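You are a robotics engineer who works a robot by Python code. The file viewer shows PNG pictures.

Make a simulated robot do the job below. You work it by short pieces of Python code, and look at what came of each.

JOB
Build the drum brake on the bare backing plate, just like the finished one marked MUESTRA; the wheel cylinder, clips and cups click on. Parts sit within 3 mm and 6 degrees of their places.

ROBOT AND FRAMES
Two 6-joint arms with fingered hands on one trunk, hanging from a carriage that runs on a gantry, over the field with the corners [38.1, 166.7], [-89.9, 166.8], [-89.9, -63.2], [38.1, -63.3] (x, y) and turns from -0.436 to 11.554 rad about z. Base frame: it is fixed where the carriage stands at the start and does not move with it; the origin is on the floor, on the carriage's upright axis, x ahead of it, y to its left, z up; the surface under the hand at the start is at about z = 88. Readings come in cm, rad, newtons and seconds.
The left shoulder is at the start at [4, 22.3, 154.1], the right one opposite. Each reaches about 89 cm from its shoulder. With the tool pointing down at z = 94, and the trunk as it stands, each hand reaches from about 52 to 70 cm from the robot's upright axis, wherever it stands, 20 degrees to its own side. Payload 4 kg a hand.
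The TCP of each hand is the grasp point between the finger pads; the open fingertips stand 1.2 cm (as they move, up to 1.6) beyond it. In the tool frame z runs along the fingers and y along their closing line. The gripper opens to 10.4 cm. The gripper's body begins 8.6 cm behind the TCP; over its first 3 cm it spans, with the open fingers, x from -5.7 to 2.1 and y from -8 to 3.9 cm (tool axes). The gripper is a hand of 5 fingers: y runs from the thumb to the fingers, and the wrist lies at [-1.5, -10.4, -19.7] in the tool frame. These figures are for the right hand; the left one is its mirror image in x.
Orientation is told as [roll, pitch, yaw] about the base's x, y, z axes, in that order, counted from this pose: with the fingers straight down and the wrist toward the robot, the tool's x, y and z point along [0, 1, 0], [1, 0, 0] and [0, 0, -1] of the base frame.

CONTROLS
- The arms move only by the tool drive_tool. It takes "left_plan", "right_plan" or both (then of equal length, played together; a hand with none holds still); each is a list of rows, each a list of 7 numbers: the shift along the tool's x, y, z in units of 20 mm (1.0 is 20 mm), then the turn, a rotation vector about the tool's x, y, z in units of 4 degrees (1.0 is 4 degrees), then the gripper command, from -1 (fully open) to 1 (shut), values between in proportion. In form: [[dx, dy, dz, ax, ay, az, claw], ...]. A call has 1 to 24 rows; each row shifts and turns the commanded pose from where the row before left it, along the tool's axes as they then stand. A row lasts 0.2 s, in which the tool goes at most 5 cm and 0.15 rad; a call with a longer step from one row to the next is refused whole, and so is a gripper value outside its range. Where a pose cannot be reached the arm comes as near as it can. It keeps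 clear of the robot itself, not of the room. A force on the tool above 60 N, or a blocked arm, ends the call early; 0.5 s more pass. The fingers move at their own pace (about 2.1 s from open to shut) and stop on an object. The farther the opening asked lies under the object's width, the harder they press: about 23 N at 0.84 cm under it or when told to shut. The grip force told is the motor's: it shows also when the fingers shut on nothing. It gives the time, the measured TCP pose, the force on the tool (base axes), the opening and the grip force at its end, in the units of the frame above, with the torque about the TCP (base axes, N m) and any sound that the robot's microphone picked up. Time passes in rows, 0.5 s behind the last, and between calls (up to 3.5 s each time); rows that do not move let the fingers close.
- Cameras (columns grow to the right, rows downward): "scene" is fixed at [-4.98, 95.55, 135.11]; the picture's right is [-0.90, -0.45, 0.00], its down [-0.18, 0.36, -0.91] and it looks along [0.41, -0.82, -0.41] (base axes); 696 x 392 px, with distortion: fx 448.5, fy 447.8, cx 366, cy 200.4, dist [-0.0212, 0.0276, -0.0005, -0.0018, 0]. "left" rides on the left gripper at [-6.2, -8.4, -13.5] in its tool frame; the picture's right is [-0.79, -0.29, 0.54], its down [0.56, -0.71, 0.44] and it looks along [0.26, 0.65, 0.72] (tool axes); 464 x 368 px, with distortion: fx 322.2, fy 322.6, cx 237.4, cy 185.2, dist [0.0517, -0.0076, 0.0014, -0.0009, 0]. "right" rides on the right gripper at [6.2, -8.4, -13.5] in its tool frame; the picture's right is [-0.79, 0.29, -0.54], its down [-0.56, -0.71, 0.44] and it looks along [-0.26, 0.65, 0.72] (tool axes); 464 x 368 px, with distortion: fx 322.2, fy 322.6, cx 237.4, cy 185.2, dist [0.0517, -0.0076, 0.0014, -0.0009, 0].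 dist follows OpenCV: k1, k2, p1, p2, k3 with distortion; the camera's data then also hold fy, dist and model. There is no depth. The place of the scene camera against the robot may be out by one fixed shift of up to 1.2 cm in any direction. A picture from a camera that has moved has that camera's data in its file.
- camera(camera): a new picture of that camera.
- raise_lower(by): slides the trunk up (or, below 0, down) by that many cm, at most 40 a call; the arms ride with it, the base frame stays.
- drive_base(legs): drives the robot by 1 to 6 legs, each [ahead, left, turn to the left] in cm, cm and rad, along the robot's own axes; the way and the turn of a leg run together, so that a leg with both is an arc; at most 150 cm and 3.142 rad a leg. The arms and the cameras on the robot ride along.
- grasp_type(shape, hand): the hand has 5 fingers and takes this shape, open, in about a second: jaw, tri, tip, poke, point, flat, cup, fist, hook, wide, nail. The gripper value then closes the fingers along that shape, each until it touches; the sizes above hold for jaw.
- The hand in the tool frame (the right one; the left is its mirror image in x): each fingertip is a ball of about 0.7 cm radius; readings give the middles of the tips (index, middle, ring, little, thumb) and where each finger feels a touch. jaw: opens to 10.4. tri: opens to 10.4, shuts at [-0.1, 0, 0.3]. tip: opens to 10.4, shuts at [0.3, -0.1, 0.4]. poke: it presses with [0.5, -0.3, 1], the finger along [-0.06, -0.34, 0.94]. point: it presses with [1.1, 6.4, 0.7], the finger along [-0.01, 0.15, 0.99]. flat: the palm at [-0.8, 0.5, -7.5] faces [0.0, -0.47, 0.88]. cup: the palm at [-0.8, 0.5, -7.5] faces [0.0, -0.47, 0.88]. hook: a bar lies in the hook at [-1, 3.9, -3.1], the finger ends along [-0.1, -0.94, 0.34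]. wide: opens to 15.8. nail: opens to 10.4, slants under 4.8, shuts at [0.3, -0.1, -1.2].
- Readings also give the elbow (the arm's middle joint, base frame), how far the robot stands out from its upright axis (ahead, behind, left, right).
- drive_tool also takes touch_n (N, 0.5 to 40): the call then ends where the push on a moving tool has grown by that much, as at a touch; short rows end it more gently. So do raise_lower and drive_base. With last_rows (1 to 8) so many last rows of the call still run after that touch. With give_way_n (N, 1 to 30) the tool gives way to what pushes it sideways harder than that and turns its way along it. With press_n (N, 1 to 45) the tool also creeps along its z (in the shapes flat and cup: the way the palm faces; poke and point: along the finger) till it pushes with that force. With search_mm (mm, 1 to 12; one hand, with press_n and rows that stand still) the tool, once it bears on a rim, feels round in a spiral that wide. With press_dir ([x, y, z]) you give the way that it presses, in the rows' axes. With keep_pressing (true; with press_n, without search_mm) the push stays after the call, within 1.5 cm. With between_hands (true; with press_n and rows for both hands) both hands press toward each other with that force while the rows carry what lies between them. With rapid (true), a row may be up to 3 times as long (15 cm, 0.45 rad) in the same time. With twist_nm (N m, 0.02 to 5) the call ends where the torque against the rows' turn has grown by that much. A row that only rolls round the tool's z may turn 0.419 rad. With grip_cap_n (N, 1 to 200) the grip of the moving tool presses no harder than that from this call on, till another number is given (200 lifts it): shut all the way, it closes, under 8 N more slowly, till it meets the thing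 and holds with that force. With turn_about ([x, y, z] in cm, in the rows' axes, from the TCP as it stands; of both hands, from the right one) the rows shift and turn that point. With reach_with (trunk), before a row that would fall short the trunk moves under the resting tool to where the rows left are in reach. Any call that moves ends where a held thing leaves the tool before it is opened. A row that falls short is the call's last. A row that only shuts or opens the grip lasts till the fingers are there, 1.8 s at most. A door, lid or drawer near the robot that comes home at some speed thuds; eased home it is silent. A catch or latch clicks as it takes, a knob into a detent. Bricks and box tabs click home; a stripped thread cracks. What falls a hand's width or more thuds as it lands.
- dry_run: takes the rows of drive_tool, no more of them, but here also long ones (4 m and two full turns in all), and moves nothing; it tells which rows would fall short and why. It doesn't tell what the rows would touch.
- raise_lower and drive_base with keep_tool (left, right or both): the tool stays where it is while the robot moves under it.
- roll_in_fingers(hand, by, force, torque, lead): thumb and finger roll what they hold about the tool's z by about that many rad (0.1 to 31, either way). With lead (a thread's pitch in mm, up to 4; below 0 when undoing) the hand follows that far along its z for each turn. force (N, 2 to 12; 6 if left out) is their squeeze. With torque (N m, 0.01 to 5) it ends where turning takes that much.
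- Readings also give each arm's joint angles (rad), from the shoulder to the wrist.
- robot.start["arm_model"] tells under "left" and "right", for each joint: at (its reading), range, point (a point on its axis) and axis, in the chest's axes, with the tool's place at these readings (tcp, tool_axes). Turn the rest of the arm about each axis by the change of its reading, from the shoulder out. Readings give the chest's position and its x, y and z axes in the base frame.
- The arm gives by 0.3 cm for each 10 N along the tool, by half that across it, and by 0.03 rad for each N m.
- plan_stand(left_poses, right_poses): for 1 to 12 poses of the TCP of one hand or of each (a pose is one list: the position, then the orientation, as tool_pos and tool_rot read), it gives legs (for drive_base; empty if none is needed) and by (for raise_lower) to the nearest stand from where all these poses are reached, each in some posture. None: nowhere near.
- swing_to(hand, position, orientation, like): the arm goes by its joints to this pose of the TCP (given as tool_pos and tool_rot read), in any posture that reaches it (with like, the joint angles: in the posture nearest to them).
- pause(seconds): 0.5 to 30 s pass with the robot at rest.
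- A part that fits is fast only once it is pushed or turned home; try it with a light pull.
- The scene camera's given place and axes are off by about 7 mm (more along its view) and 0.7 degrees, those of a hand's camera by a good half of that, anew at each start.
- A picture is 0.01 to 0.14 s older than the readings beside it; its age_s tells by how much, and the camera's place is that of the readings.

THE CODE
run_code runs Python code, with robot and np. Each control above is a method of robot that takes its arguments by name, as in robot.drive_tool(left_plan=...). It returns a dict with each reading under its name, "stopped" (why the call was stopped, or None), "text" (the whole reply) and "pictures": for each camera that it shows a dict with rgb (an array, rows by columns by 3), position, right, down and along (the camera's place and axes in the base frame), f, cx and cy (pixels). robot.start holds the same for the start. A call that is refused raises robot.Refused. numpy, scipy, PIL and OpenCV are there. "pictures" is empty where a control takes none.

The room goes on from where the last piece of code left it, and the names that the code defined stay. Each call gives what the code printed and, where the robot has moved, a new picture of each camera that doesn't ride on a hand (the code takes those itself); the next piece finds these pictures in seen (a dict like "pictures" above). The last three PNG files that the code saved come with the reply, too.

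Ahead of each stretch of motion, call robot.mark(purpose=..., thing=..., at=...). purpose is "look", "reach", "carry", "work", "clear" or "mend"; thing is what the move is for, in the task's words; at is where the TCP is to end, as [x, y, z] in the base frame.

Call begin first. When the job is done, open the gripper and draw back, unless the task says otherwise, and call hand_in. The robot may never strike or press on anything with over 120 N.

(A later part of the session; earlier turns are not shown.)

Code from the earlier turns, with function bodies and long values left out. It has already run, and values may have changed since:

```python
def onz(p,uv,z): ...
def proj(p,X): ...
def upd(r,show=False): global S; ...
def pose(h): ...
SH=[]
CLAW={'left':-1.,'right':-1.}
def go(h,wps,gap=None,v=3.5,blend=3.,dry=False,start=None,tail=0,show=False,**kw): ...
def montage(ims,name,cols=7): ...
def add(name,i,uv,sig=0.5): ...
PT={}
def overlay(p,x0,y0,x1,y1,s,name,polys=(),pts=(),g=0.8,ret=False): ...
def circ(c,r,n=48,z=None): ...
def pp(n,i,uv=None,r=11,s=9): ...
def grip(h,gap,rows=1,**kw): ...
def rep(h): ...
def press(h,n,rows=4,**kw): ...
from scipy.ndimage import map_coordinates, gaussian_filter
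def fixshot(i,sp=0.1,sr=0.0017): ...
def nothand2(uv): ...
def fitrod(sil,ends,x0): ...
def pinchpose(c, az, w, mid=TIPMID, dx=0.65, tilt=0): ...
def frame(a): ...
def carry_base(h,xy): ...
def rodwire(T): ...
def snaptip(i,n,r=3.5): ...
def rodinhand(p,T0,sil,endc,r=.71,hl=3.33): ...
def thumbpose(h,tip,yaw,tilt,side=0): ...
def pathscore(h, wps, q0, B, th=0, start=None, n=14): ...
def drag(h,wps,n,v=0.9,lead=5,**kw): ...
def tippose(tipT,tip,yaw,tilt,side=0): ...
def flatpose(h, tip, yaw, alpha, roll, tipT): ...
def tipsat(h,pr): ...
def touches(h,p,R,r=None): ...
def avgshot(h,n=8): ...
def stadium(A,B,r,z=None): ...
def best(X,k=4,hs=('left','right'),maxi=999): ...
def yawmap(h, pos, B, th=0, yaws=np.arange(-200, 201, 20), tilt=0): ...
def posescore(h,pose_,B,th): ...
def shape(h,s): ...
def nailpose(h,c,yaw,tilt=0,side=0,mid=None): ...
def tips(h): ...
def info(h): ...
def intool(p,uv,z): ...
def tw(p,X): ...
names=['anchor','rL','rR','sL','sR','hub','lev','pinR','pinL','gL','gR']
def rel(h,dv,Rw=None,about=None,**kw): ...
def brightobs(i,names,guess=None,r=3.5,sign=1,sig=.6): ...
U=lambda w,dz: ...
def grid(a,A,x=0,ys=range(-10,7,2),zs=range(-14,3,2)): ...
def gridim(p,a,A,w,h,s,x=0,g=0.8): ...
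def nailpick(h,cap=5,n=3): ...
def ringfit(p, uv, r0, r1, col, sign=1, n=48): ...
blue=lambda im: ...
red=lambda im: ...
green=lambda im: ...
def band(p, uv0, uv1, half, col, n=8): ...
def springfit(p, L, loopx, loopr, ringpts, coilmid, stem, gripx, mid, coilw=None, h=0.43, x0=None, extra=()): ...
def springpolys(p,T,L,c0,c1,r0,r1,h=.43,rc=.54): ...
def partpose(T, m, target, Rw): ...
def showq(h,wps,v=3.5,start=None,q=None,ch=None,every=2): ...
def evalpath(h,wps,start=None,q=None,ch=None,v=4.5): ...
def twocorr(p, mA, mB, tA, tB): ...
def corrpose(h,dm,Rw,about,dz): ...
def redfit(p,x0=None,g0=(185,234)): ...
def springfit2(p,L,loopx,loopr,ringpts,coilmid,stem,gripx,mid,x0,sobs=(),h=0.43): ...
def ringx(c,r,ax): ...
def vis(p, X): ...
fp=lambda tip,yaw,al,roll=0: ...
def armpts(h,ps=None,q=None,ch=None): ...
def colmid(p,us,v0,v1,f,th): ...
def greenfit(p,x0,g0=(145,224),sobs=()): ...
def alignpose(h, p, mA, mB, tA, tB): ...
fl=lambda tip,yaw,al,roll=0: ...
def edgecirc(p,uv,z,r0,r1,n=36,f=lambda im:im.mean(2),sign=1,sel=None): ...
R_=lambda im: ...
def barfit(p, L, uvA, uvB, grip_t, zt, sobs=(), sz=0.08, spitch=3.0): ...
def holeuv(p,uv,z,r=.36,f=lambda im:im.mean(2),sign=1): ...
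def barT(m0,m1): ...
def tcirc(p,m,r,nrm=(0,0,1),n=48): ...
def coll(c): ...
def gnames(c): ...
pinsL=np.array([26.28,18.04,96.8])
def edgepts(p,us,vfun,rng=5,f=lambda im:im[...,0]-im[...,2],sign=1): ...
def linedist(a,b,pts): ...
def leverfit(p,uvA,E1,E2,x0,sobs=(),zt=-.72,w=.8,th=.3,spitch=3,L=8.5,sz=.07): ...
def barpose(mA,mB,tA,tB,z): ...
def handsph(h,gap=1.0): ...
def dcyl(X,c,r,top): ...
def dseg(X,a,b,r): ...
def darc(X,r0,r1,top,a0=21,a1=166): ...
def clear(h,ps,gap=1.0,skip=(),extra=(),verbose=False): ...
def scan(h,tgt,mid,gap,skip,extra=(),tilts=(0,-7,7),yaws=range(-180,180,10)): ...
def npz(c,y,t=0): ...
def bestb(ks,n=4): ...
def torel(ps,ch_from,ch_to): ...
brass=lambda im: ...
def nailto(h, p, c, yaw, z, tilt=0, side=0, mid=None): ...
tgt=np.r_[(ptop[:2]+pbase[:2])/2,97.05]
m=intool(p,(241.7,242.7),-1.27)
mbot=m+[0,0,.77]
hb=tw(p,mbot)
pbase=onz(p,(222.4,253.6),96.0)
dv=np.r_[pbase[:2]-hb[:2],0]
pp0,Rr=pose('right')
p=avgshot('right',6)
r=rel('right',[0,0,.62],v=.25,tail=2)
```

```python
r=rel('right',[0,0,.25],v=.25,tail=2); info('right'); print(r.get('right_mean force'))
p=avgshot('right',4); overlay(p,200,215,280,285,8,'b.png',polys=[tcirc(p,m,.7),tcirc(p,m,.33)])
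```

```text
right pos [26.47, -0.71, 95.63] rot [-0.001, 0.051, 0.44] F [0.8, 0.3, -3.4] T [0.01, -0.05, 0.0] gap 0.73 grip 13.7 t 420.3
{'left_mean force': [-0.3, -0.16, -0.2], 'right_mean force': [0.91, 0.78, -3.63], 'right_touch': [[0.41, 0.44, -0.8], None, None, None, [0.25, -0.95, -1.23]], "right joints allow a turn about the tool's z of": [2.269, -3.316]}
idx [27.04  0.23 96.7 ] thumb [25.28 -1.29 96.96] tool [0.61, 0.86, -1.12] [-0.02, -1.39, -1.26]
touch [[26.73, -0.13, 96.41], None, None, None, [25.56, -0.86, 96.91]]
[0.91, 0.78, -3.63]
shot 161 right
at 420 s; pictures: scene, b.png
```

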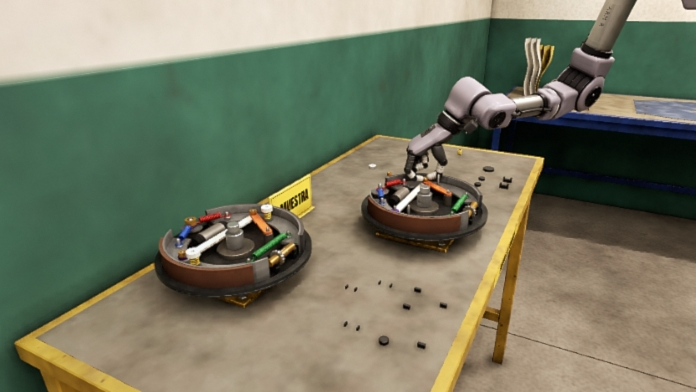

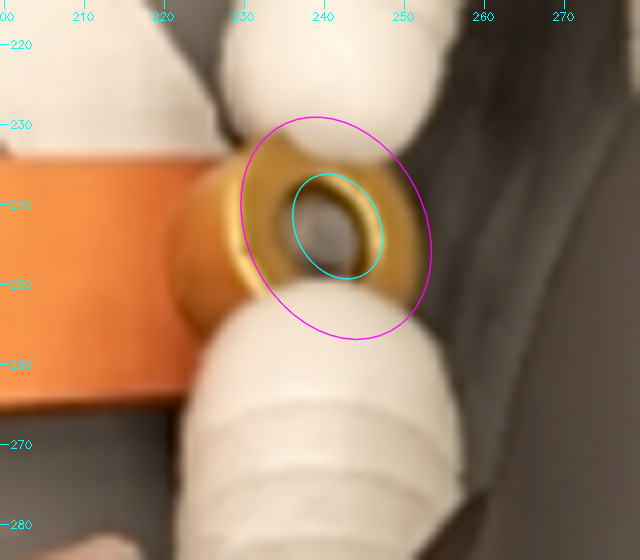

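```python
robot.mark(purpose="clear", thing="small clip", at=[26.5,-0.7,99.0])
grip('right',1.7)
cS1=onz(SH[157],(396,329.3),88.83); print(cS1)
pkS1=npz([43.7,-19.5,89.15],-15)
pp0,Rr=pose('right')
r=go('right',[(pp0+[0,0,3.0],Rr)],v=1.5); rep('right')
p=avgshot('right',6); i=len(SH)-1
overlay(p,0,0,464,368,2,'a.png',polys=[circ(np.r_[tgt[:2],96.8],.7)])
wps=[(np.array([35,-11,100.]),npz([0,0,0],5)[1]),U(pkS1,7),U(pkS1,2.5)]
print(evalpath('right',wps))
```

```text
[ 43.34449623 -19.10944416  88.83      ]
right pos [26.57, -0.71, 98.65] rot [-0.002, 0.049, 0.442] F [-0.3, -0.5, 0.5] T [-0.01, 0.0, -0.01] gap 1.71 grip 0.0 t 422.8
{"right joints allow a turn about the tool's z of": [1.745, -2.443]}
shot 162 right
(np.float64(0.73228337350118), array([-0.01876217,  0.61308079,  0.        ,  1.0916691 , -0.01610799, -0.89721559,  1.34693437]), np.float64(0.15460319062011418))
at 423 s; pictures: scene, a.png
```

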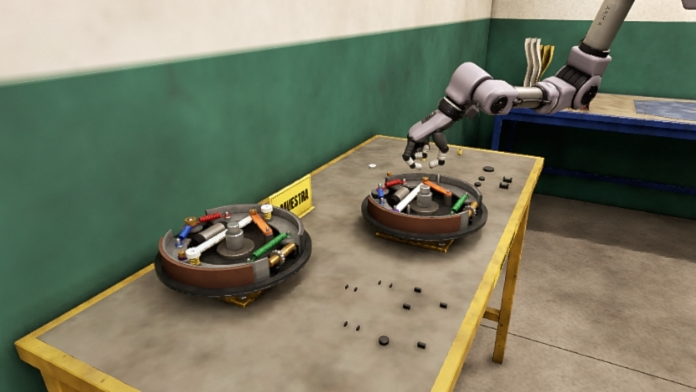

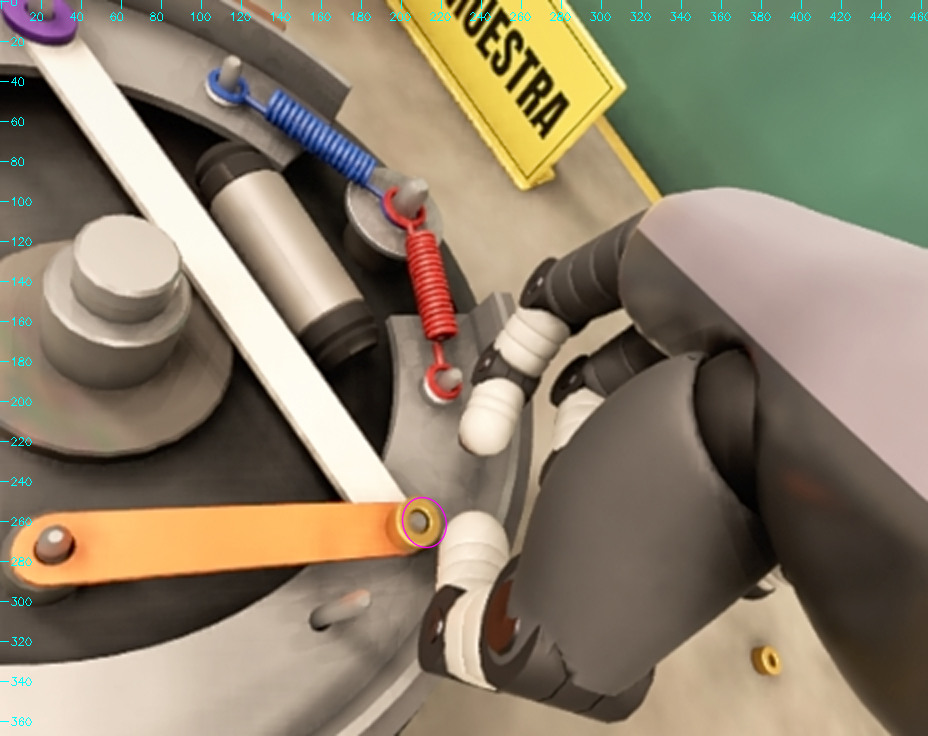

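```python
pkS1=npz([43.6,-19.4,89.15],-15)
robot.mark(purpose="reach", thing="small clip", at=list(map(float,pkS1[0])))
wps=[(np.array([34,-10,99.5]),npz([0,0,0],5)[1]),U(pkS1,6),U(pkS1,2.5)]
r=go('right',wps,gap=2.6,v=3.2); info('right')
p=avgshot('right',8); i=len(SH)-1
overlay(p,0,0,464,368,2,'a.png',pts=[[43.6,-19.4,88.83]])
print(proj(p,[43.6,-19.4,88.83]))
```

```text
right pos [43.48, -20.0, 90.56] rot [0.001, 0.006, -0.268] F [-0.1, 0.5, 0.2] T [-0.03, 0.0, -0.01] gap 2.48 grip 0.0 t 425.7
{"right joints allow a turn about the tool's z of": [1.047, -0.873]}
idx [ 45.62 -19.74  91.62] thumb [ 41.47 -19.29  91.88] tool [0.82, 1.99, -1.07] [0.15, -2.13, -1.31]
shot 163 right
[209.05059088 256.10213776]
at 426 s; pictures: scene, a.png
```

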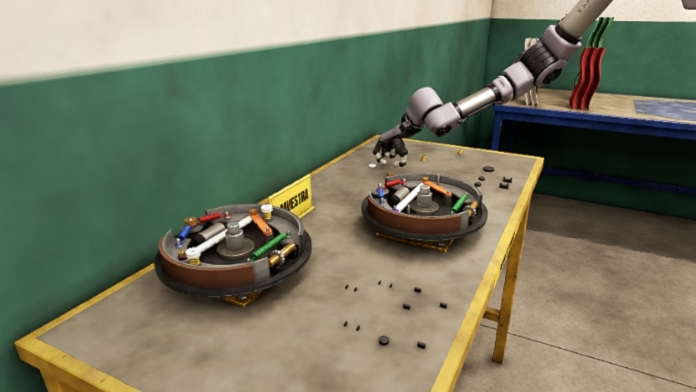

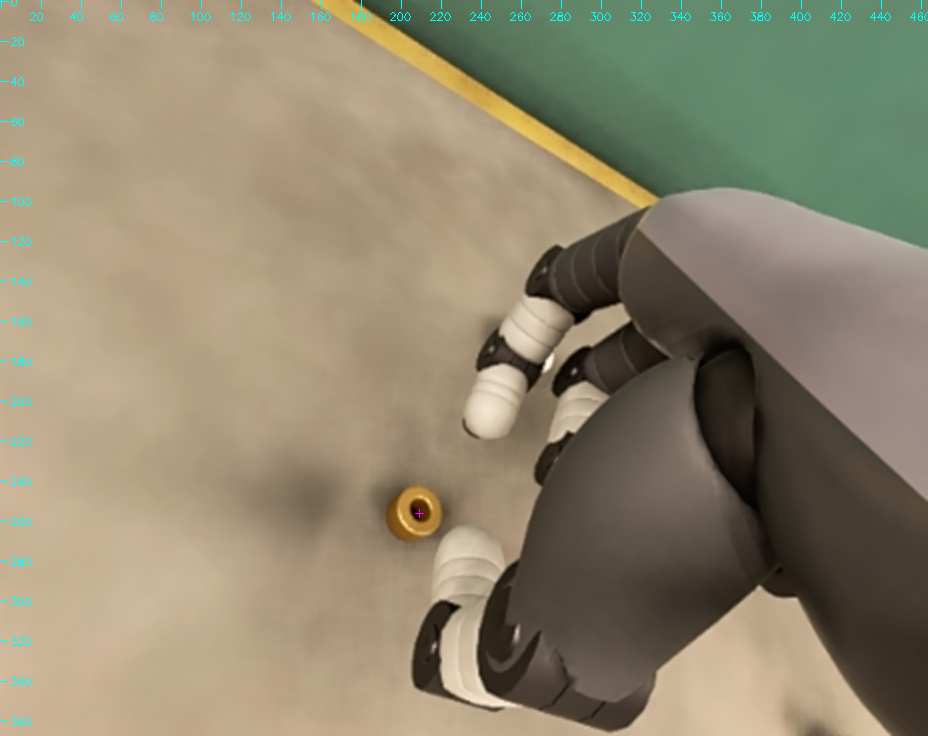

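```python
p=SH[163]; c2,rr_,sd=edgecirc(p,(209.5,254),88.82,.15,.55,f=lambda im:im[...,0]); print(c2,rr_)
pk=nailto('right',p,c2,-15,89.15); print(pk[0])
r=go('right',[pk],v=1.1,touch_n=2.5); print(r.get('stopped')); rep('right')
nailpick('right',6)
robot.mark(purpose="carry", thing="small clip", at=[26.3,17.6,95.5])
pp0,Rr=pose('right')
go('right',[(pp0+[0,0,3.2],Rr)],v=0.8); info('right')
p=avgshot('right',8); i=len(SH)-1
overlay(p,195,205,275,285,10,'a.png',polys=[tcirc(p,m,.7),tcirc(p,m,.33),tcirc(p,mbot,.7)])
```

```text
[ 43.69503822 -19.43210581  88.82      ] 0.3329676166538843
[ 43.78186976 -19.88026584  87.93      ]
None
right pos [43.91, -20.01, 87.82] rot [-0.002, -0.005, -0.26] F [-0.6, -0.1, 1.2] T [0.01, 0.04, 0.02] gap 2.48 grip 0.0 t 427.2
{"right joints allow a turn about the tool's z of": [0.873, -0.698]}
right pos [43.96, -20.05, 87.52] rot [-0.002, -0.005, -0.26] F [-0.6, 0.0, 3.5] T [0.03, 0.02, 0.0] gap 2.54 grip 0.0 t 428.5
{'left_mean force': [-0.01, -0.06, -0.07], 'right_mean force': [-0.38, -0.2, 0.76], 'right_touch': [[1.07, 1.44, -0.51], None, None, None, [0.58, -1.55, -0.49]], "right joints allow a turn about the tool's z of": [0.698, -0.698]}
right pos [43.85, -19.86, 87.27] rot [-0.002, -0.005, -0.26] F [0.3, 0.8, 1.6] T [0.0, 0.03, -0.03] gap 1.22 grip 5.3 t 429.8
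{'left_mean force': [0.04, 0.02, -0.13], 'right_mean force': [-0.01, 0.07, 2.78], 'right_touch': [[0.51, 0.69, -1.21], None, None, None, [0.21, -0.9, -1.2]], "right joints allow a turn about the tool's z of": [0.698, -0.698]}
idx [ 44.96 -19.4   88.58] thumb [ 42.51 -19.46  88.67] tool [0.73, 0.96, -1.31] [0.04, -1.39, -1.41]
touch [[44.64, -19.54, 88.48], None, None, None, [43.03, -19.42, 88.47]]
right pos [43.87, -19.87, 90.57] rot [-0.002, -0.005, -0.26] F [0.4, 0.3, 0.4] T [0.01, 0.0, -0.01] gap 0.9 grip 3.3 t 431.6
{'right_touch': [[0.41, 0.43, -1.22], None, None, None, [0.12, -0.85, -1.26]], "right joints allow a turn about the tool's z of": [1.047, -0.873]}
idx [ 45.   -19.45  91.78] thumb [ 42.49 -19.43  91.88] tool [0.69, 0.99, -1.21] [0.07, -1.44, -1.32]
touch [[44.39, -19.58, 91.79], None, None, None, [43.07, -19.53, 91.83]]
shot 164 right
at 432 s; pictures: scene, a.png
```

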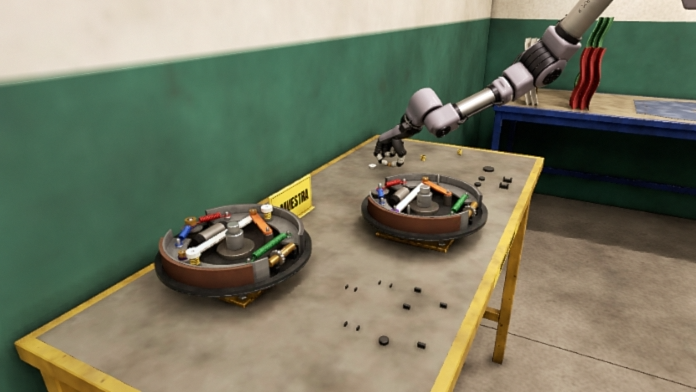

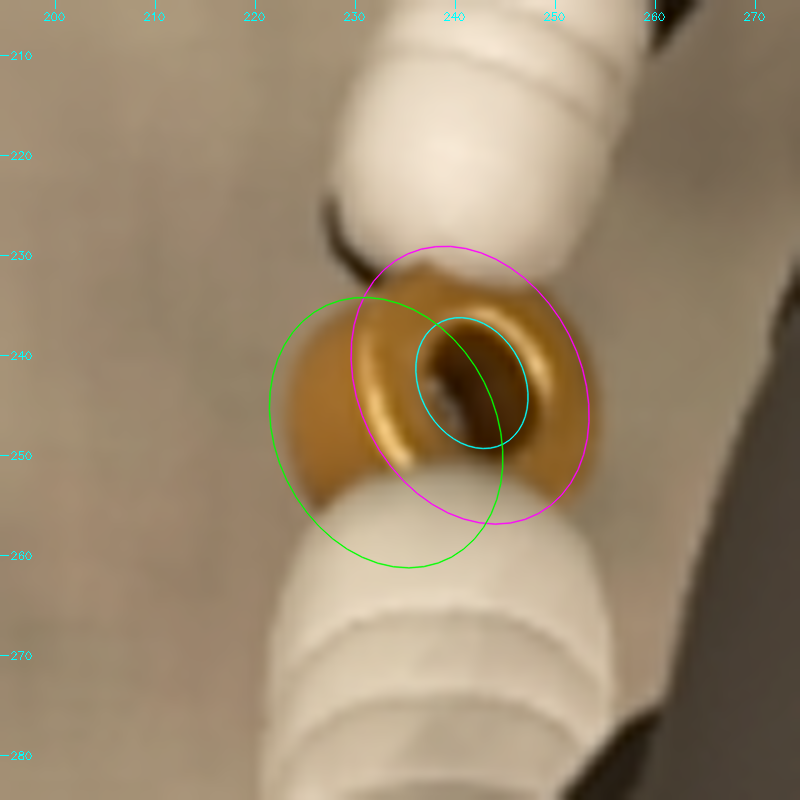

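```python
m=intool(p,(242.8,243.2),-1.27); mbot=m+[0,0,.77]; print(m)
hov=nailpose('right',pinsL+[0,0,1.0],-38,tilt=-4,mid=mbot); print(hov[0])
wps=[(np.array([41.5,-13.0,99.0]),npz([0,0,0],-20)[1]),(hov[0]+[2,-4,2.6],hov[1]),U(hov,1.4),hov]
print(evalpath('right',wps))
r=go('right',wps,v=3.0,blend=2.5,grip_cap_n=9); info('right')
p=avgshot('right',8); i=len(SH)-1
overlay(p,0,0,464,368,2,'a.png',pts=[PT[n] for n in names],polys=[tcirc(p,m,.7),tcirc(p,m,.33)])
print(tw(p,mbot),p['rp']-p['tp'])
overlay(p,190,215,270,285,11,'b.png',polys=[tcirc(p,m,.7),tcirc(p,m,.33),circ(pinsL,.22),circ(pinsL,.31,z=96.0),circ(pinsL,.9,z=96.0)])
```

```text
[ 0.34838932 -0.26241208 -1.27      ]
[26.24430552 17.6257752  97.28291303]
(np.float64(0.3176243174691926), array([ 0.69807551, -0.08296745,  0.        ,  0.63068106, -0.6359141 , -1.46071273,  1.84280772]), np.float64(0.1609319601944823))
right pos [26.31, 17.54, 97.35] rot [-0.005, 0.075, -0.662] F [-0.2, -0.3, 0.5] T [0.0, -0.02, -0.01] gap 0.91 grip 3.7 t 435.7
{'right_touch': [[0.46, 0.51, -1.26], None, None, None, [0.14, -0.82, -1.37]], "right joints allow a turn about the tool's z of": [0.175, -2.967]}
idx [27.46 17.45 98.49] thumb [25.3  18.42 98.77] tool [0.63, 0.88, -1.21] [0.07, -1.44, -1.32]
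touch [[27.07, 17.54, 98.57], None, None, None, [25.84, 18.1, 98.78]]
shot 165 right
[26.2179695 17.9779588 97.8482553] [ 0.12844116 -0.02343986  0.01854594]
at 436 s; pictures: scene, a.png, b.png
```

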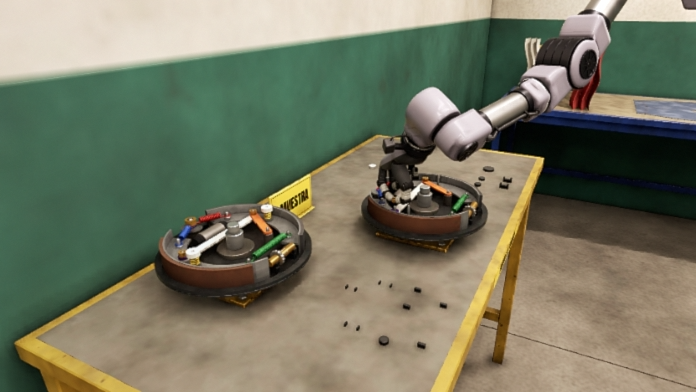

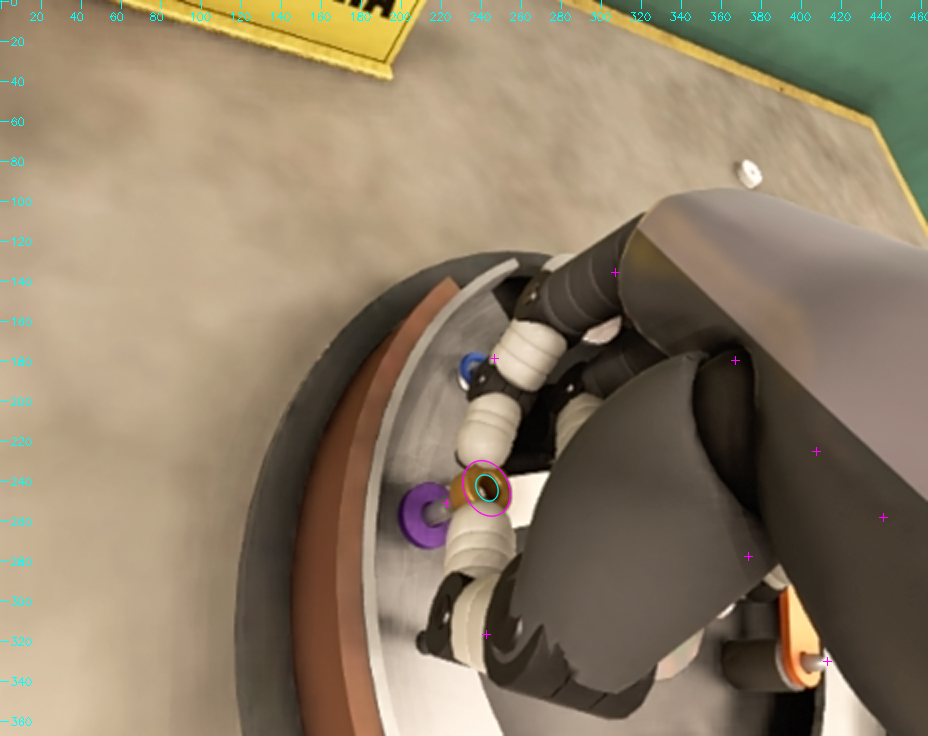

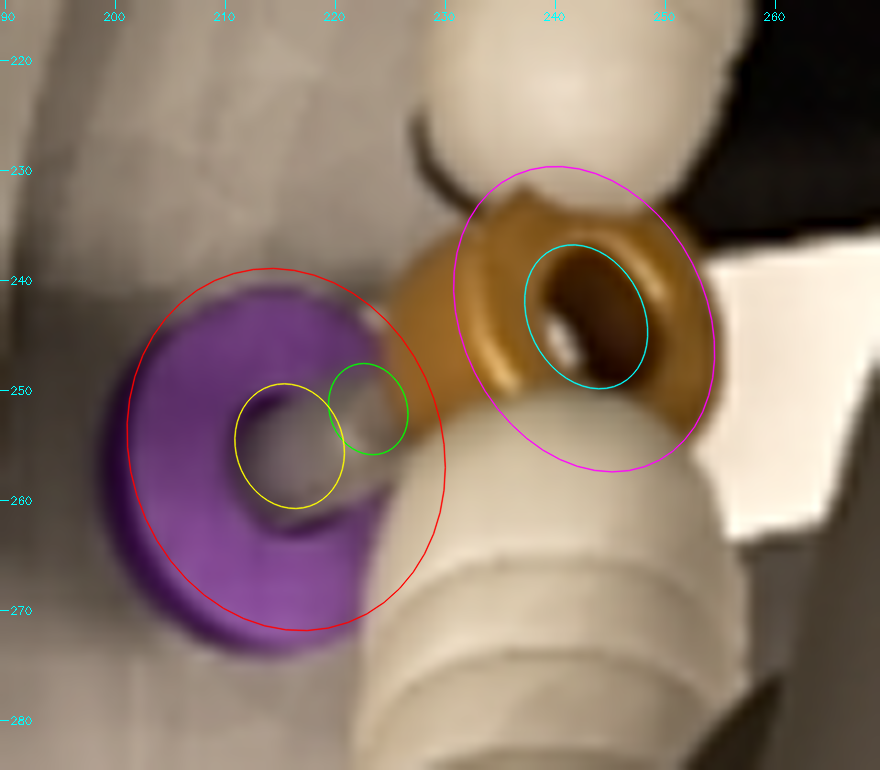

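```python
add('sL',165,(224.3,252.7),.6); add('lev',165,(412.3,330.3),1.5)
montage([pp('lev',165,r=14,s=9)],'a.png',cols=1)
fixshot(165,sp=.12)
m=intool(p,(244.2,243.4),-1.27); mbot=intool(p,(236.3,247.6),-.5); print(m,mbot)
ptop=onz(p,(224.3,252.7),96.8); pbase=onz(p,(216.3,256.3),95.98); hb=tw(p,mbot); print(ptop,pbase,hb)
tgt=np.r_[(ptop[:2]+pbase[:2])/2,97.05]; dv=tgt-hb; print(dv)
r=rel('right',dv,v=.6); info('right')
p=avgshot('right',8); i=len(SH)-1
overlay(p,190,215,270,285,11,'b.png',polys=[tcirc(p,m,.7),tcirc(p,m,.33),tcirc(p,mbot,.33),circ(np.r_[tgt[:2],96.8],.22),circ(tgt,.9,z=95.98)])
print(tw(p,mbot))
```

```text
DP [0.07 0.11 0.08] [-0.02  0.01 -0.01] [ 0.8  0.3 -0.4 -0.1]
[ 0.2727326  -0.22769007 -1.27      ] [ 0.25299094 -0.18461334 -0.5       ]
[26.29578407 18.03911563 96.8       ] [26.28954786 18.08540121 95.98      ] [26.29207311 17.96982399 97.92010257]
[ 5.92856290e-04  9.24344305e-02 -8.70102572e-01]
right pos [26.26, 17.87, 96.34] rot [-0.004, 0.075, -0.662] F [-0.8, -0.7, 0.2] T [-0.01, 0.07, 0.03] gap 0.91 grip 3.8 t 436.6
{'right_touch': [[0.38, 0.48, -1.22], None, None, None, [0.08, -0.79, -1.22]], "right joints allow a turn about the tool's z of": [0.175, -2.793]}
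idx [27.41 17.78 97.48] thumb [25.25 18.75 97.76] tool [0.63, 0.88, -1.21] [0.07, -1.44, -1.32]
touch [[26.95, 17.82, 97.52], None, None, None, [25.76, 18.37, 97.62]]
shot 166 right
[26.30802943 18.17421358 96.97966433]
at 437 s; pictures: scene, a.png, b.png
```

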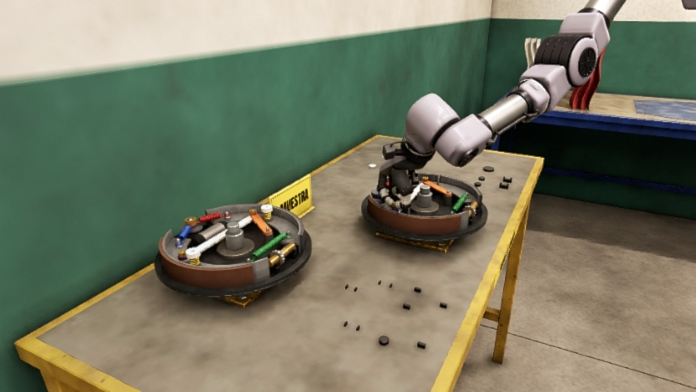

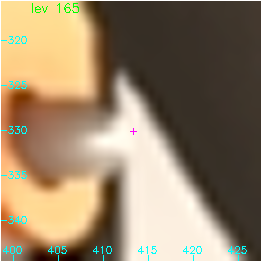

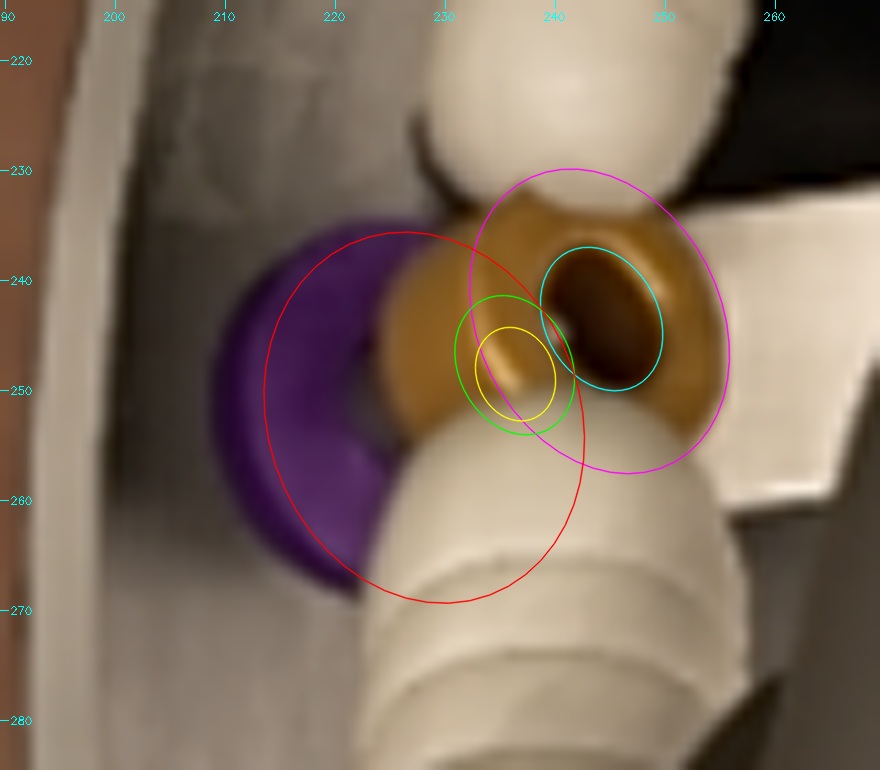

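```python
purple=lambda im:im[...,2]-im[...,1]
for j,uv in ((165,(215.5,257)),(166,(226,251))):
    pj=SH[j]; g_=purple(pj['rgbf']); 
    # outer silhouette on the camera side (bottom edge) and the far side
    L=[edgepts(pj,[u],lambda u:uv[1]-16,f=purple)[0,1] for u in (uv[0]-4,uv[0]-1)]
    row=map_coordinates(pj['rgbf'].mean(2),[np.full(120,uv[1]),uv[0]-22+np.arange(120)*.1],order=1); k=np.argmin(np.gradient(row)); print(j,np.round(L,1),uv[0]-22+k*.1)
PT['sLc']=np.r_[pbase[:2],95.98]; add('sLc',165,(216.3,256.3),.5); add('sLc',166,(227.0,250.4),.5)
fixshot(166,sp=.12); p=SH[166]
hb=tw(p,mbot); pb=onz(p,(227.0,250.4),95.98); print(hb,pb); dv=np.r_[pb[:2]-hb[:2],0]; print(dv)
```

```text
165 [241.2 240.8] 198.3
166 [234.8 234.5] 208.2
DP [-0.1  -0.04 -0.01] [-0.  0.  0.] [0.1 0.1]
[26.21165281 18.13328993 96.97423595] [26.29360786 18.08741678 95.98      ]
[ 0.08195505 -0.04587315  0.        ]
at 437 s; pictures: none, as the robot has not moved
```

```python
robot.mark(purpose="work", thing="small clip", at=[26.3,17.8,95.4])
dv=np.array([0.07,-0.03,0]); pp0,Rr=pose('right')
r=go('right',[(pp0+dv+[0,0,-.06],Rr),(pp0+dv+[0,0,-.8],Rr)],v=0.3,blend=.1,touch_n=2.5); info('right')
p=avgshot('right',8); i=len(SH)-1
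overlay(p,190,215,270,285,11,'b.png',polys=[tcirc(p,m,.7),tcirc(p,m,.33)])
print(tw(p,mbot))
```

```text
right pos [26.28, 17.64, 95.51] rot [-0.004, 0.075, -0.662] F [-1.8, 0.9, 2.5] T [0.02, -0.02, 0.01] gap 0.91 grip 7.2 t 437.9
{'right_touch': [[0.41, 0.49, -1.09], None, None, None, [0.1, -0.92, -1.35]], "right joints allow a turn about the tool's z of": [0.0, -2.793]}
idx [27.43 17.55 96.65] thumb [25.33 18.58 96.9 ] tool [0.63, 0.88, -1.21] [0.15, -1.43, -1.29]
touch [[26.98, 17.62, 96.56], None, None, None, [25.7, 18.22, 96.92]]
shot 167 right
[26.23977335 17.97162202 96.17969762]
at 438 s; pictures: scene, b.png
```

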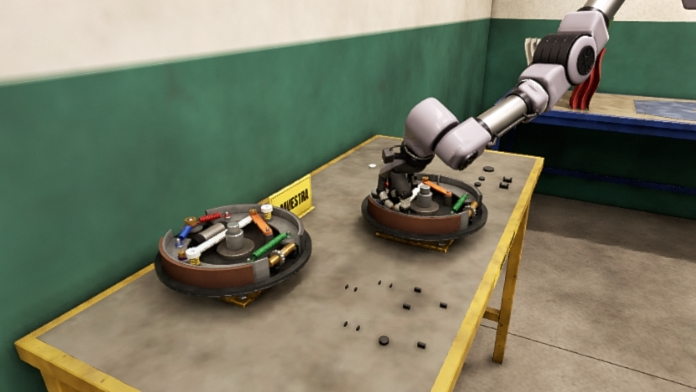

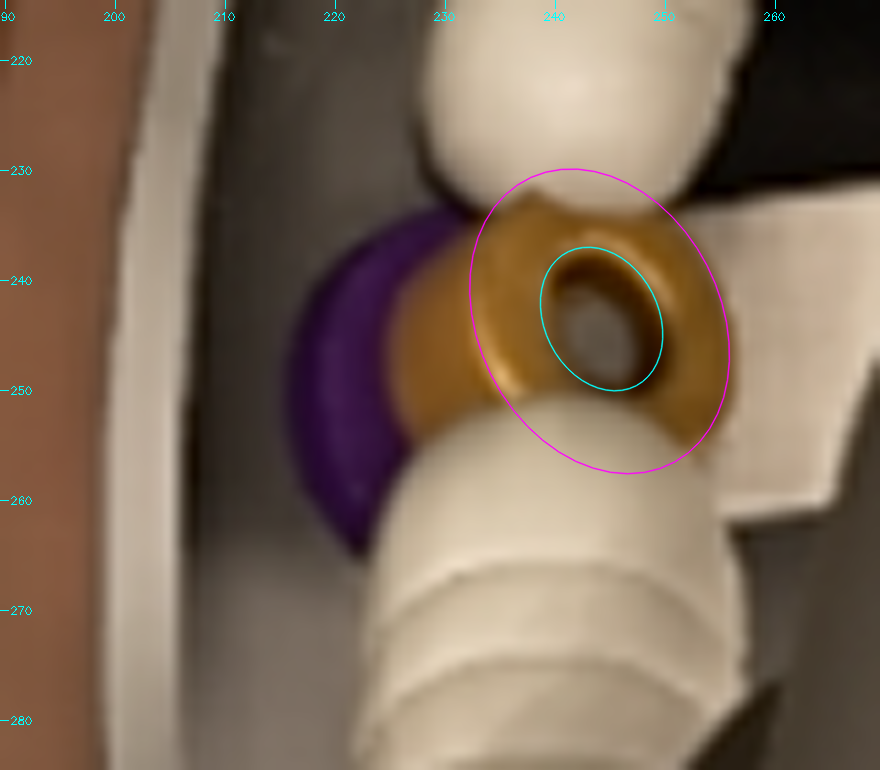

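```python
r=press('right',12,rows=8,grip_cap_n=14); print(r.get('heard')); info('right')
p=avgshot('right',6); i=len(SH)-1
overlay(p,200,215,280,285,8,'b.png',polys=[tcirc(p,m,.7),tcirc(p,m,.33)])
```

```text
right pos [26.39, 17.84, 95.29] rot [0.002, 0.067, -0.661] F [-5.0, -3.1, 11.8] T [0.02, -0.06, 0.02] gap 1.1 grip 13.8 t 439.6
{'left_mean force': [0.14, 0.17, 0.06], 'right_mean force': [-4.29, -1.87, 10.09], 'right_touch': [[0.32, 0.41, -0.88], None, None, None, [0.09, -0.88, -1.29]], "right joints allow a turn about the tool's z of": [0.0, -2.793]}
None
right pos [26.39, 17.84, 95.29] rot [0.002, 0.067, -0.661] F [-5.0, -3.1, 11.8] T [0.02, -0.06, 0.02] gap 1.1 grip 13.8 t 439.6
{'left_mean force': [0.14, 0.17, 0.06], 'right_mean force': [-4.29, -1.87, 10.09], 'right_touch': [[0.32, 0.41, -0.88], None, None, None, [0.09, -0.88, -1.29]], "right joints allow a turn about the tool's z of": [0.0, -2.793]}
idx [27.58 17.81 96.62] thumb [25.28 18.64 96.86] tool [0.71, 0.86, -1.39] [-0.05, -1.47, -1.47]
touch [[26.95, 17.8, 96.14], None, None, None, [25.82, 18.4, 96.64]]
shot 168 right
at 440 s; pictures: scene, b.png
```

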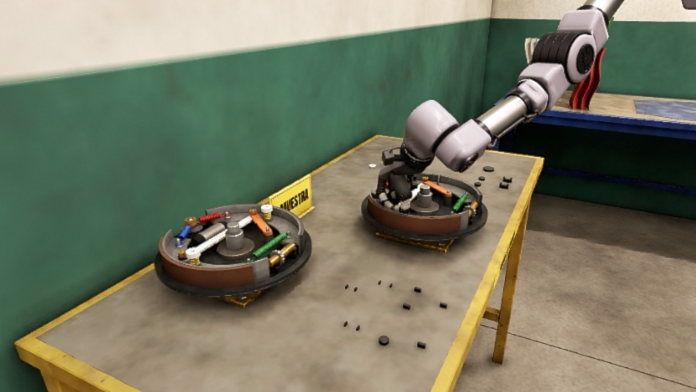

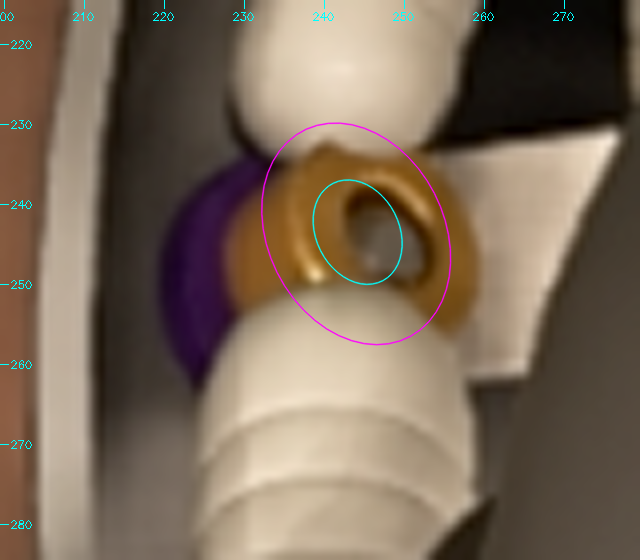

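```python
robot.mark(purpose="mend", thing="small clip", at=[26.3,17.7,95.6])
grip('right',1.6); info('right')
r=rel('right',[-0.12,-0.12,.95],v=.5); rep('right')
CLAW['right']=1.
upd(robot.drive_tool(right_plan=[[0,0,0,0,0,0,1.]]*3,grip_cap_n=14)); info('right')
p=avgshot('right',6); i=len(SH)-1
overlay(p,200,215,280,285,8,'b.png',polys=[tcirc(p,m,.7),tcirc(p,m,.33)])
```

```text
right pos [26.37, 17.76, 95.43] rot [0.001, 0.07, -0.662] F [-0.1, 0.2, -0.6] T [0.02, -0.01, 0.01] gap 1.64 grip 0.1 t 442.4
{'left_mean force': [-0.01, -0.08, -0.14], 'right_mean force': [-0.42, 0.16, 0.67], "right joints allow a turn about the tool's z of": [0.0, -2.793]}
idx [27.95 17.45 96.52] thumb [25.24 18.63 96.96] tool [0.73, 1.36, -1.19] [-0.01, -1.53, -1.43]
right pos [26.27, 17.51, 95.69] rot [0.002, 0.071, -0.658] F [-0.5, 0.8, -0.2] T [-0.02, 0.04, 0.0] gap 1.67 grip 0.0 t 443.4
{'right_touch': [None, None, None, None, [-1.0, -3.29, -1.97]], "right joints allow a turn about the tool's z of": [0.175, -2.793]}
right pos [26.26, 17.68, 95.75] rot [0.002, 0.069, -0.661] F [-0.9, 2.2, -0.3] T [-0.07, -0.02, -0.07] gap 0.91 grip 13.9 t 445.2
{'left_mean force': [-0.25, -0.06, -0.14], 'right_mean force': [-0.54, 1.44, -0.08], 'right_touch': [[0.38, 0.5, -0.87], None, None, None, [0.13, -0.81, -0.96]], "right joints allow a turn about the tool's z of": [0.175, -2.793]}
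idx [27.61 17.6  96.94] thumb [25.33 18.54 97.15] tool [0.77, 1.03, -1.26] [0.11, -1.35, -1.31]
touch [[26.93, 17.64, 96.58], None, None, None, [25.75, 18.24, 96.76]]
shot 169 right
at 445 s; pictures: scene, b.png
```

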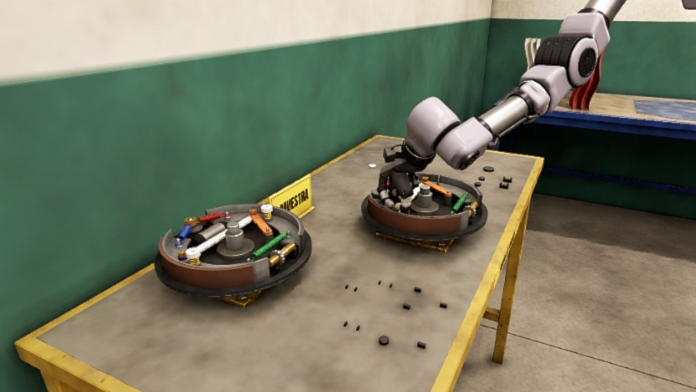

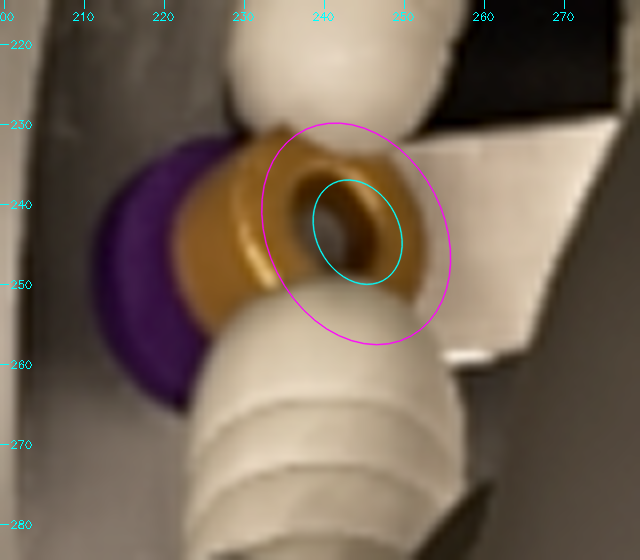

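```python
robot.mark(purpose="work", thing="small clip", at=[26.3,17.7,95.4])
r=press('right',15,rows=8); print(r.get('heard')); info('right')
p=avgshot('right',6); i=len(SH)-1
overlay(p,200,215,280,285,8,'b.png',polys=[tcirc(p,m,.7),tcirc(p,m,.33)])
```

```text
right pos [26.38, 17.73, 95.23] rot [0.002, 0.063, -0.663] F [-3.8, -3.1, 14.8] T [0.07, -0.08, -0.03] gap 1.19 grip 14.0 t 447.0
{'left_mean force': [0.06, -0.13, 0.08], 'right_mean force': [-3.81, -2.94, 12.52], 'right_touch': [[0.3, 0.43, -0.79], None, None, None, [0.07, -0.92, -1.16]], "right joints allow a turn about the tool's z of": [0.0, -2.793], 'heard': 'snap'}
snap
right pos [26.38, 17.73, 95.23] rot [0.002, 0.063, -0.663] F [-3.8, -3.1, 14.8] T [0.07, -0.08, -0.03] gap 1.19 grip 14.0 t 447.0
{'left_mean force': [0.06, -0.13, 0.08], 'right_mean force': [-3.81, -2.94, 12.52], 'right_touch': [[0.3, 0.43, -0.79], None, None, None, [0.07, -0.92, -1.16]], "right joints allow a turn about the tool's z of": [0.0, -2.793], 'heard': 'snap'}
idx [27.58 17.63 96.57] thumb [25.24 18.52 96.75] tool [0.66, 0.92, -1.4] [-0.08, -1.48, -1.43]
touch [[26.94, 17.67, 95.99], None, None, None, [25.76, 18.3, 96.45]]
shot 170 right
at 447 s; pictures: scene, b.png
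```

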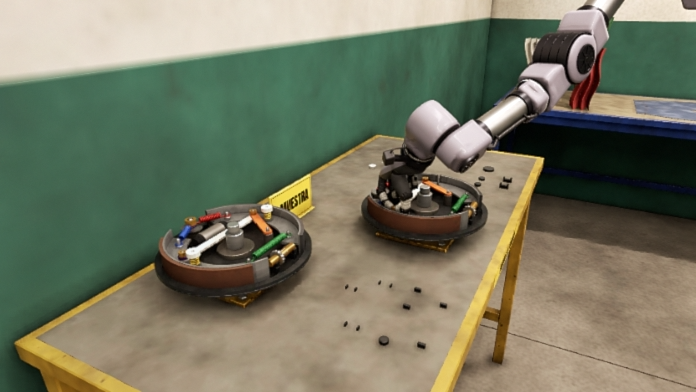

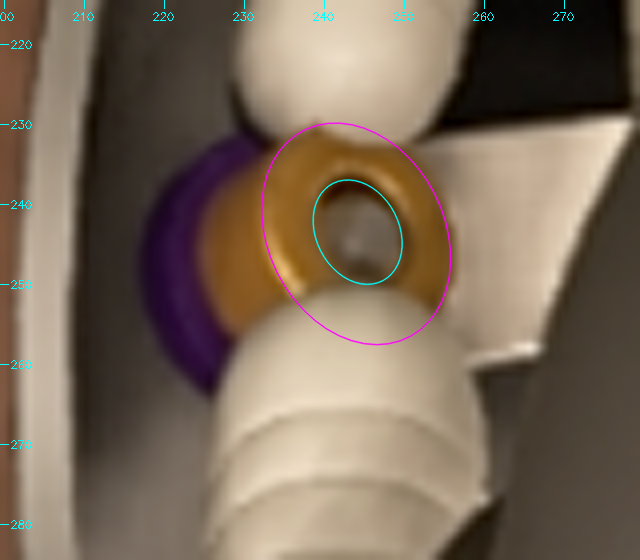

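```python
r=rel('right',[0,0,1.0],v=.3,tail=2); info('right'); print(r.get('right_mean force'))
p=avgshot('right',4); overlay(p,200,215,280,285,8,'b.png',polys=[tcirc(p,m,.7),tcirc(p,m,.33)])
```

```text
right pos [26.18, 17.63, 95.59] rot [-0.005, 0.066, -0.662] F [-0.5, 0.6, -0.6] T [0.0, -0.06, 0.01] gap 0.84 grip 6.6 t 448.7
{'left_mean force': [0.01, 0.11, 0.14], 'right_mean force': [-0.06, 0.38, -0.28], 'right_touch': [[0.4, 0.5, -0.79], None, None, None, [0.26, -0.79, -1.21]], "right joints allow a turn about the tool's z of": [0.175, -2.793]}
idx [27.46 17.54 96.7 ] thumb [25.3  18.48 97.  ] tool [0.71, 0.99, -1.18] [0.12, -1.31, -1.33]
touch [[26.86, 17.61, 96.34], None, None, None, [25.78, 18.28, 96.85]]
[-0.06, 0.38, -0.28]
shot 171 right
at 449 s; pictures: scene, b.png
```

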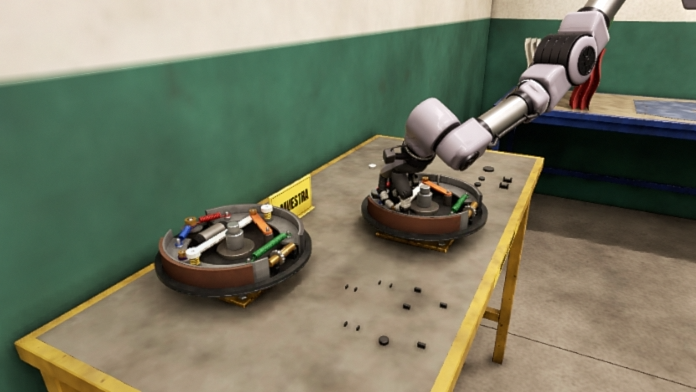

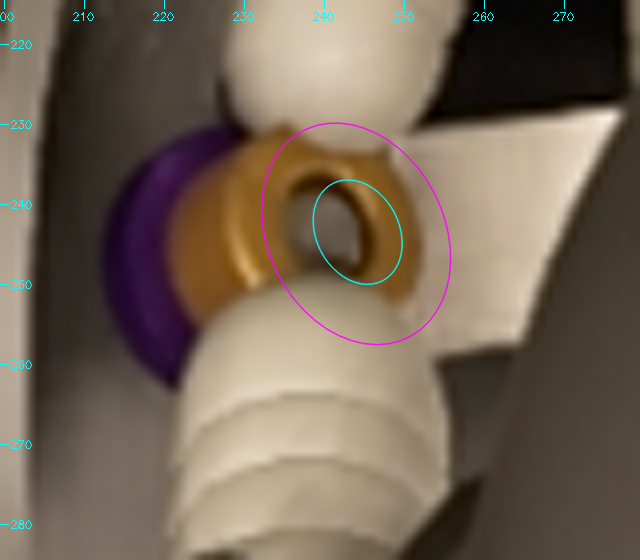

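```python
r=rel('right',[0,0,.3],v=.3,tail=2); info('right'); print(r.get('right_mean force'))
p=avgshot('right',4); overlay(p,200,215,280,285,8,'b.png',polys=[tcirc(p,m,.7),tcirc(p,m,.33)])
```

```text
right pos [26.15, 17.69, 96.05] rot [-0.004, 0.068, -0.663] F [-0.8, -1.0, 1.6] T [0.0, -0.02, 0.02] gap 0.83 grip 6.6 t 449.4
{'left_mean force': [0.22, -0.05, -0.13], 'right_mean force': [-0.17, -0.16, -0.54], 'right_touch': [[0.48, 0.52, -0.59], None, None, None, [0.34, -0.74, -0.85]], "right joints allow a turn about the tool's z of": [0.175, -2.793]}
idx [27.43 17.59 97.03] thumb [25.32 18.56 97.42] tool [0.7, 1.0, -1.05] [0.17, -1.28, -1.29]
touch [[26.89, 17.73, 96.6], None, None, None, [25.82, 18.38, 96.95]]
[-0.17, -0.16, -0.54]
shot 172 right
at 449 s; pictures: scene, b.png
```

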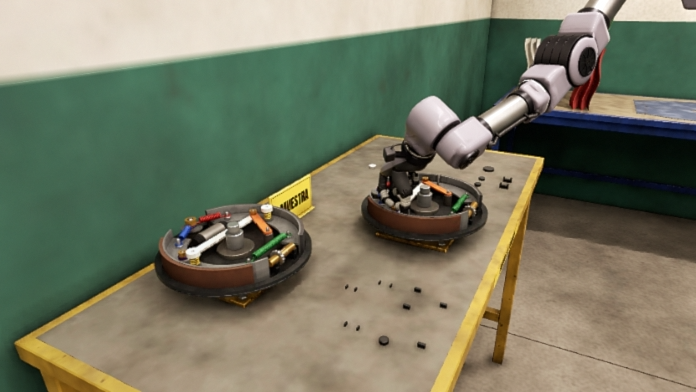

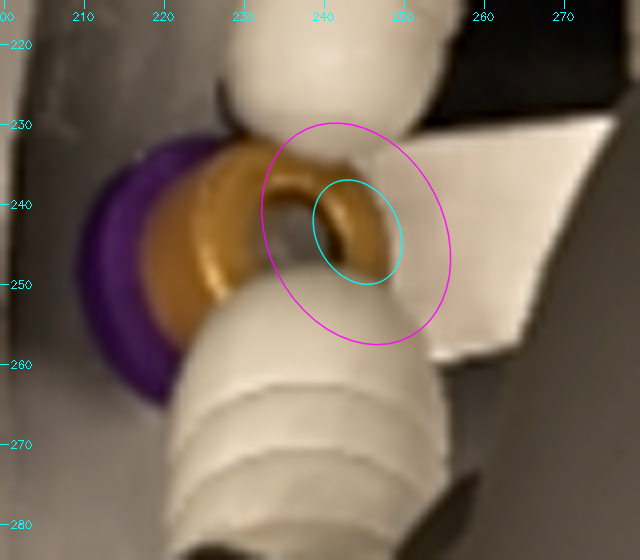

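```python
robot.mark(purpose="clear", thing="small clip", at=[26.3,17.0,100.0])
grip('right',1.6)
pp0,Rr=pose('right')
r=go('right',[(pp0+[0,0,2.6],Rr),(pp0+[1.0,-2.0,4.2],Rr)],v=1.5,blend=1.5); rep('right')
p=avgshot('right',6); i=len(SH)-1
overlay(p,0,0,464,368,2,'a.png',polys=[circ(np.r_[pinsL[:2],96.8],.7)],pts=[PT['pinL']])
mw=np.array([.42,-.4,-.47])
for z in (96.3,96.6):
  for t in (0,-5,5):
    print(z,t,[(y,round(float(c_[0]),2),c_[1]) for y in range(-75,40,5) for c_ in [clear('right',nailpose('right',np.r_[PT['pinL'][:2],z],y,tilt=t,mid=mw),2.2,['pinL'])] if c_[0]>-.05])
```

```text
right pos [27.14, 15.6, 100.29] rot [-0.004, 0.069, -0.663] F [-0.2, 0.3, -0.4] T [0.01, -0.01, -0.03] gap 1.64 grip 0.1 t 452.5
{"right joints allow a turn about the tool's z of": [0.524, -3.142]}
shot 173 right
96.3 0 []
96.3 -5 []
96.3 5 [(10, 0.05, 'rim')]
96.6 0 [(-45, -0.05, 'rim'), (-40, 0.0, 'rim'), (10, 0.01, 'rim')]
96.6 -5 [(-75, 0.04, 'rim'), (-70, 0.04, 'rim'), (-65, 0.06, 'rim'), (-60, 0.08, 'rim'), (-55, 0.13, 'rim'), (-50, 0.18, 'rim'), (-45, 0.21, 'rim'), (-40, -0.02, 'sL')]
96.6 5 [(-15, -0.03, 'sL'), (-10, -0.02, 'sL'), (-5, 0.02, 'sL'), (0, 0.06, 'sL'), (5, 0.13, 'sL'), (10, 0.27, 'sL'), (15, 0.23, 'rim'), (20, 0.15, 'rim'), (25, 0.1, 'rim'), (30, 0.05, 'rim'), (35, 0.02, 'rim')]
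at 453 s; pictures: scene, a.png
```

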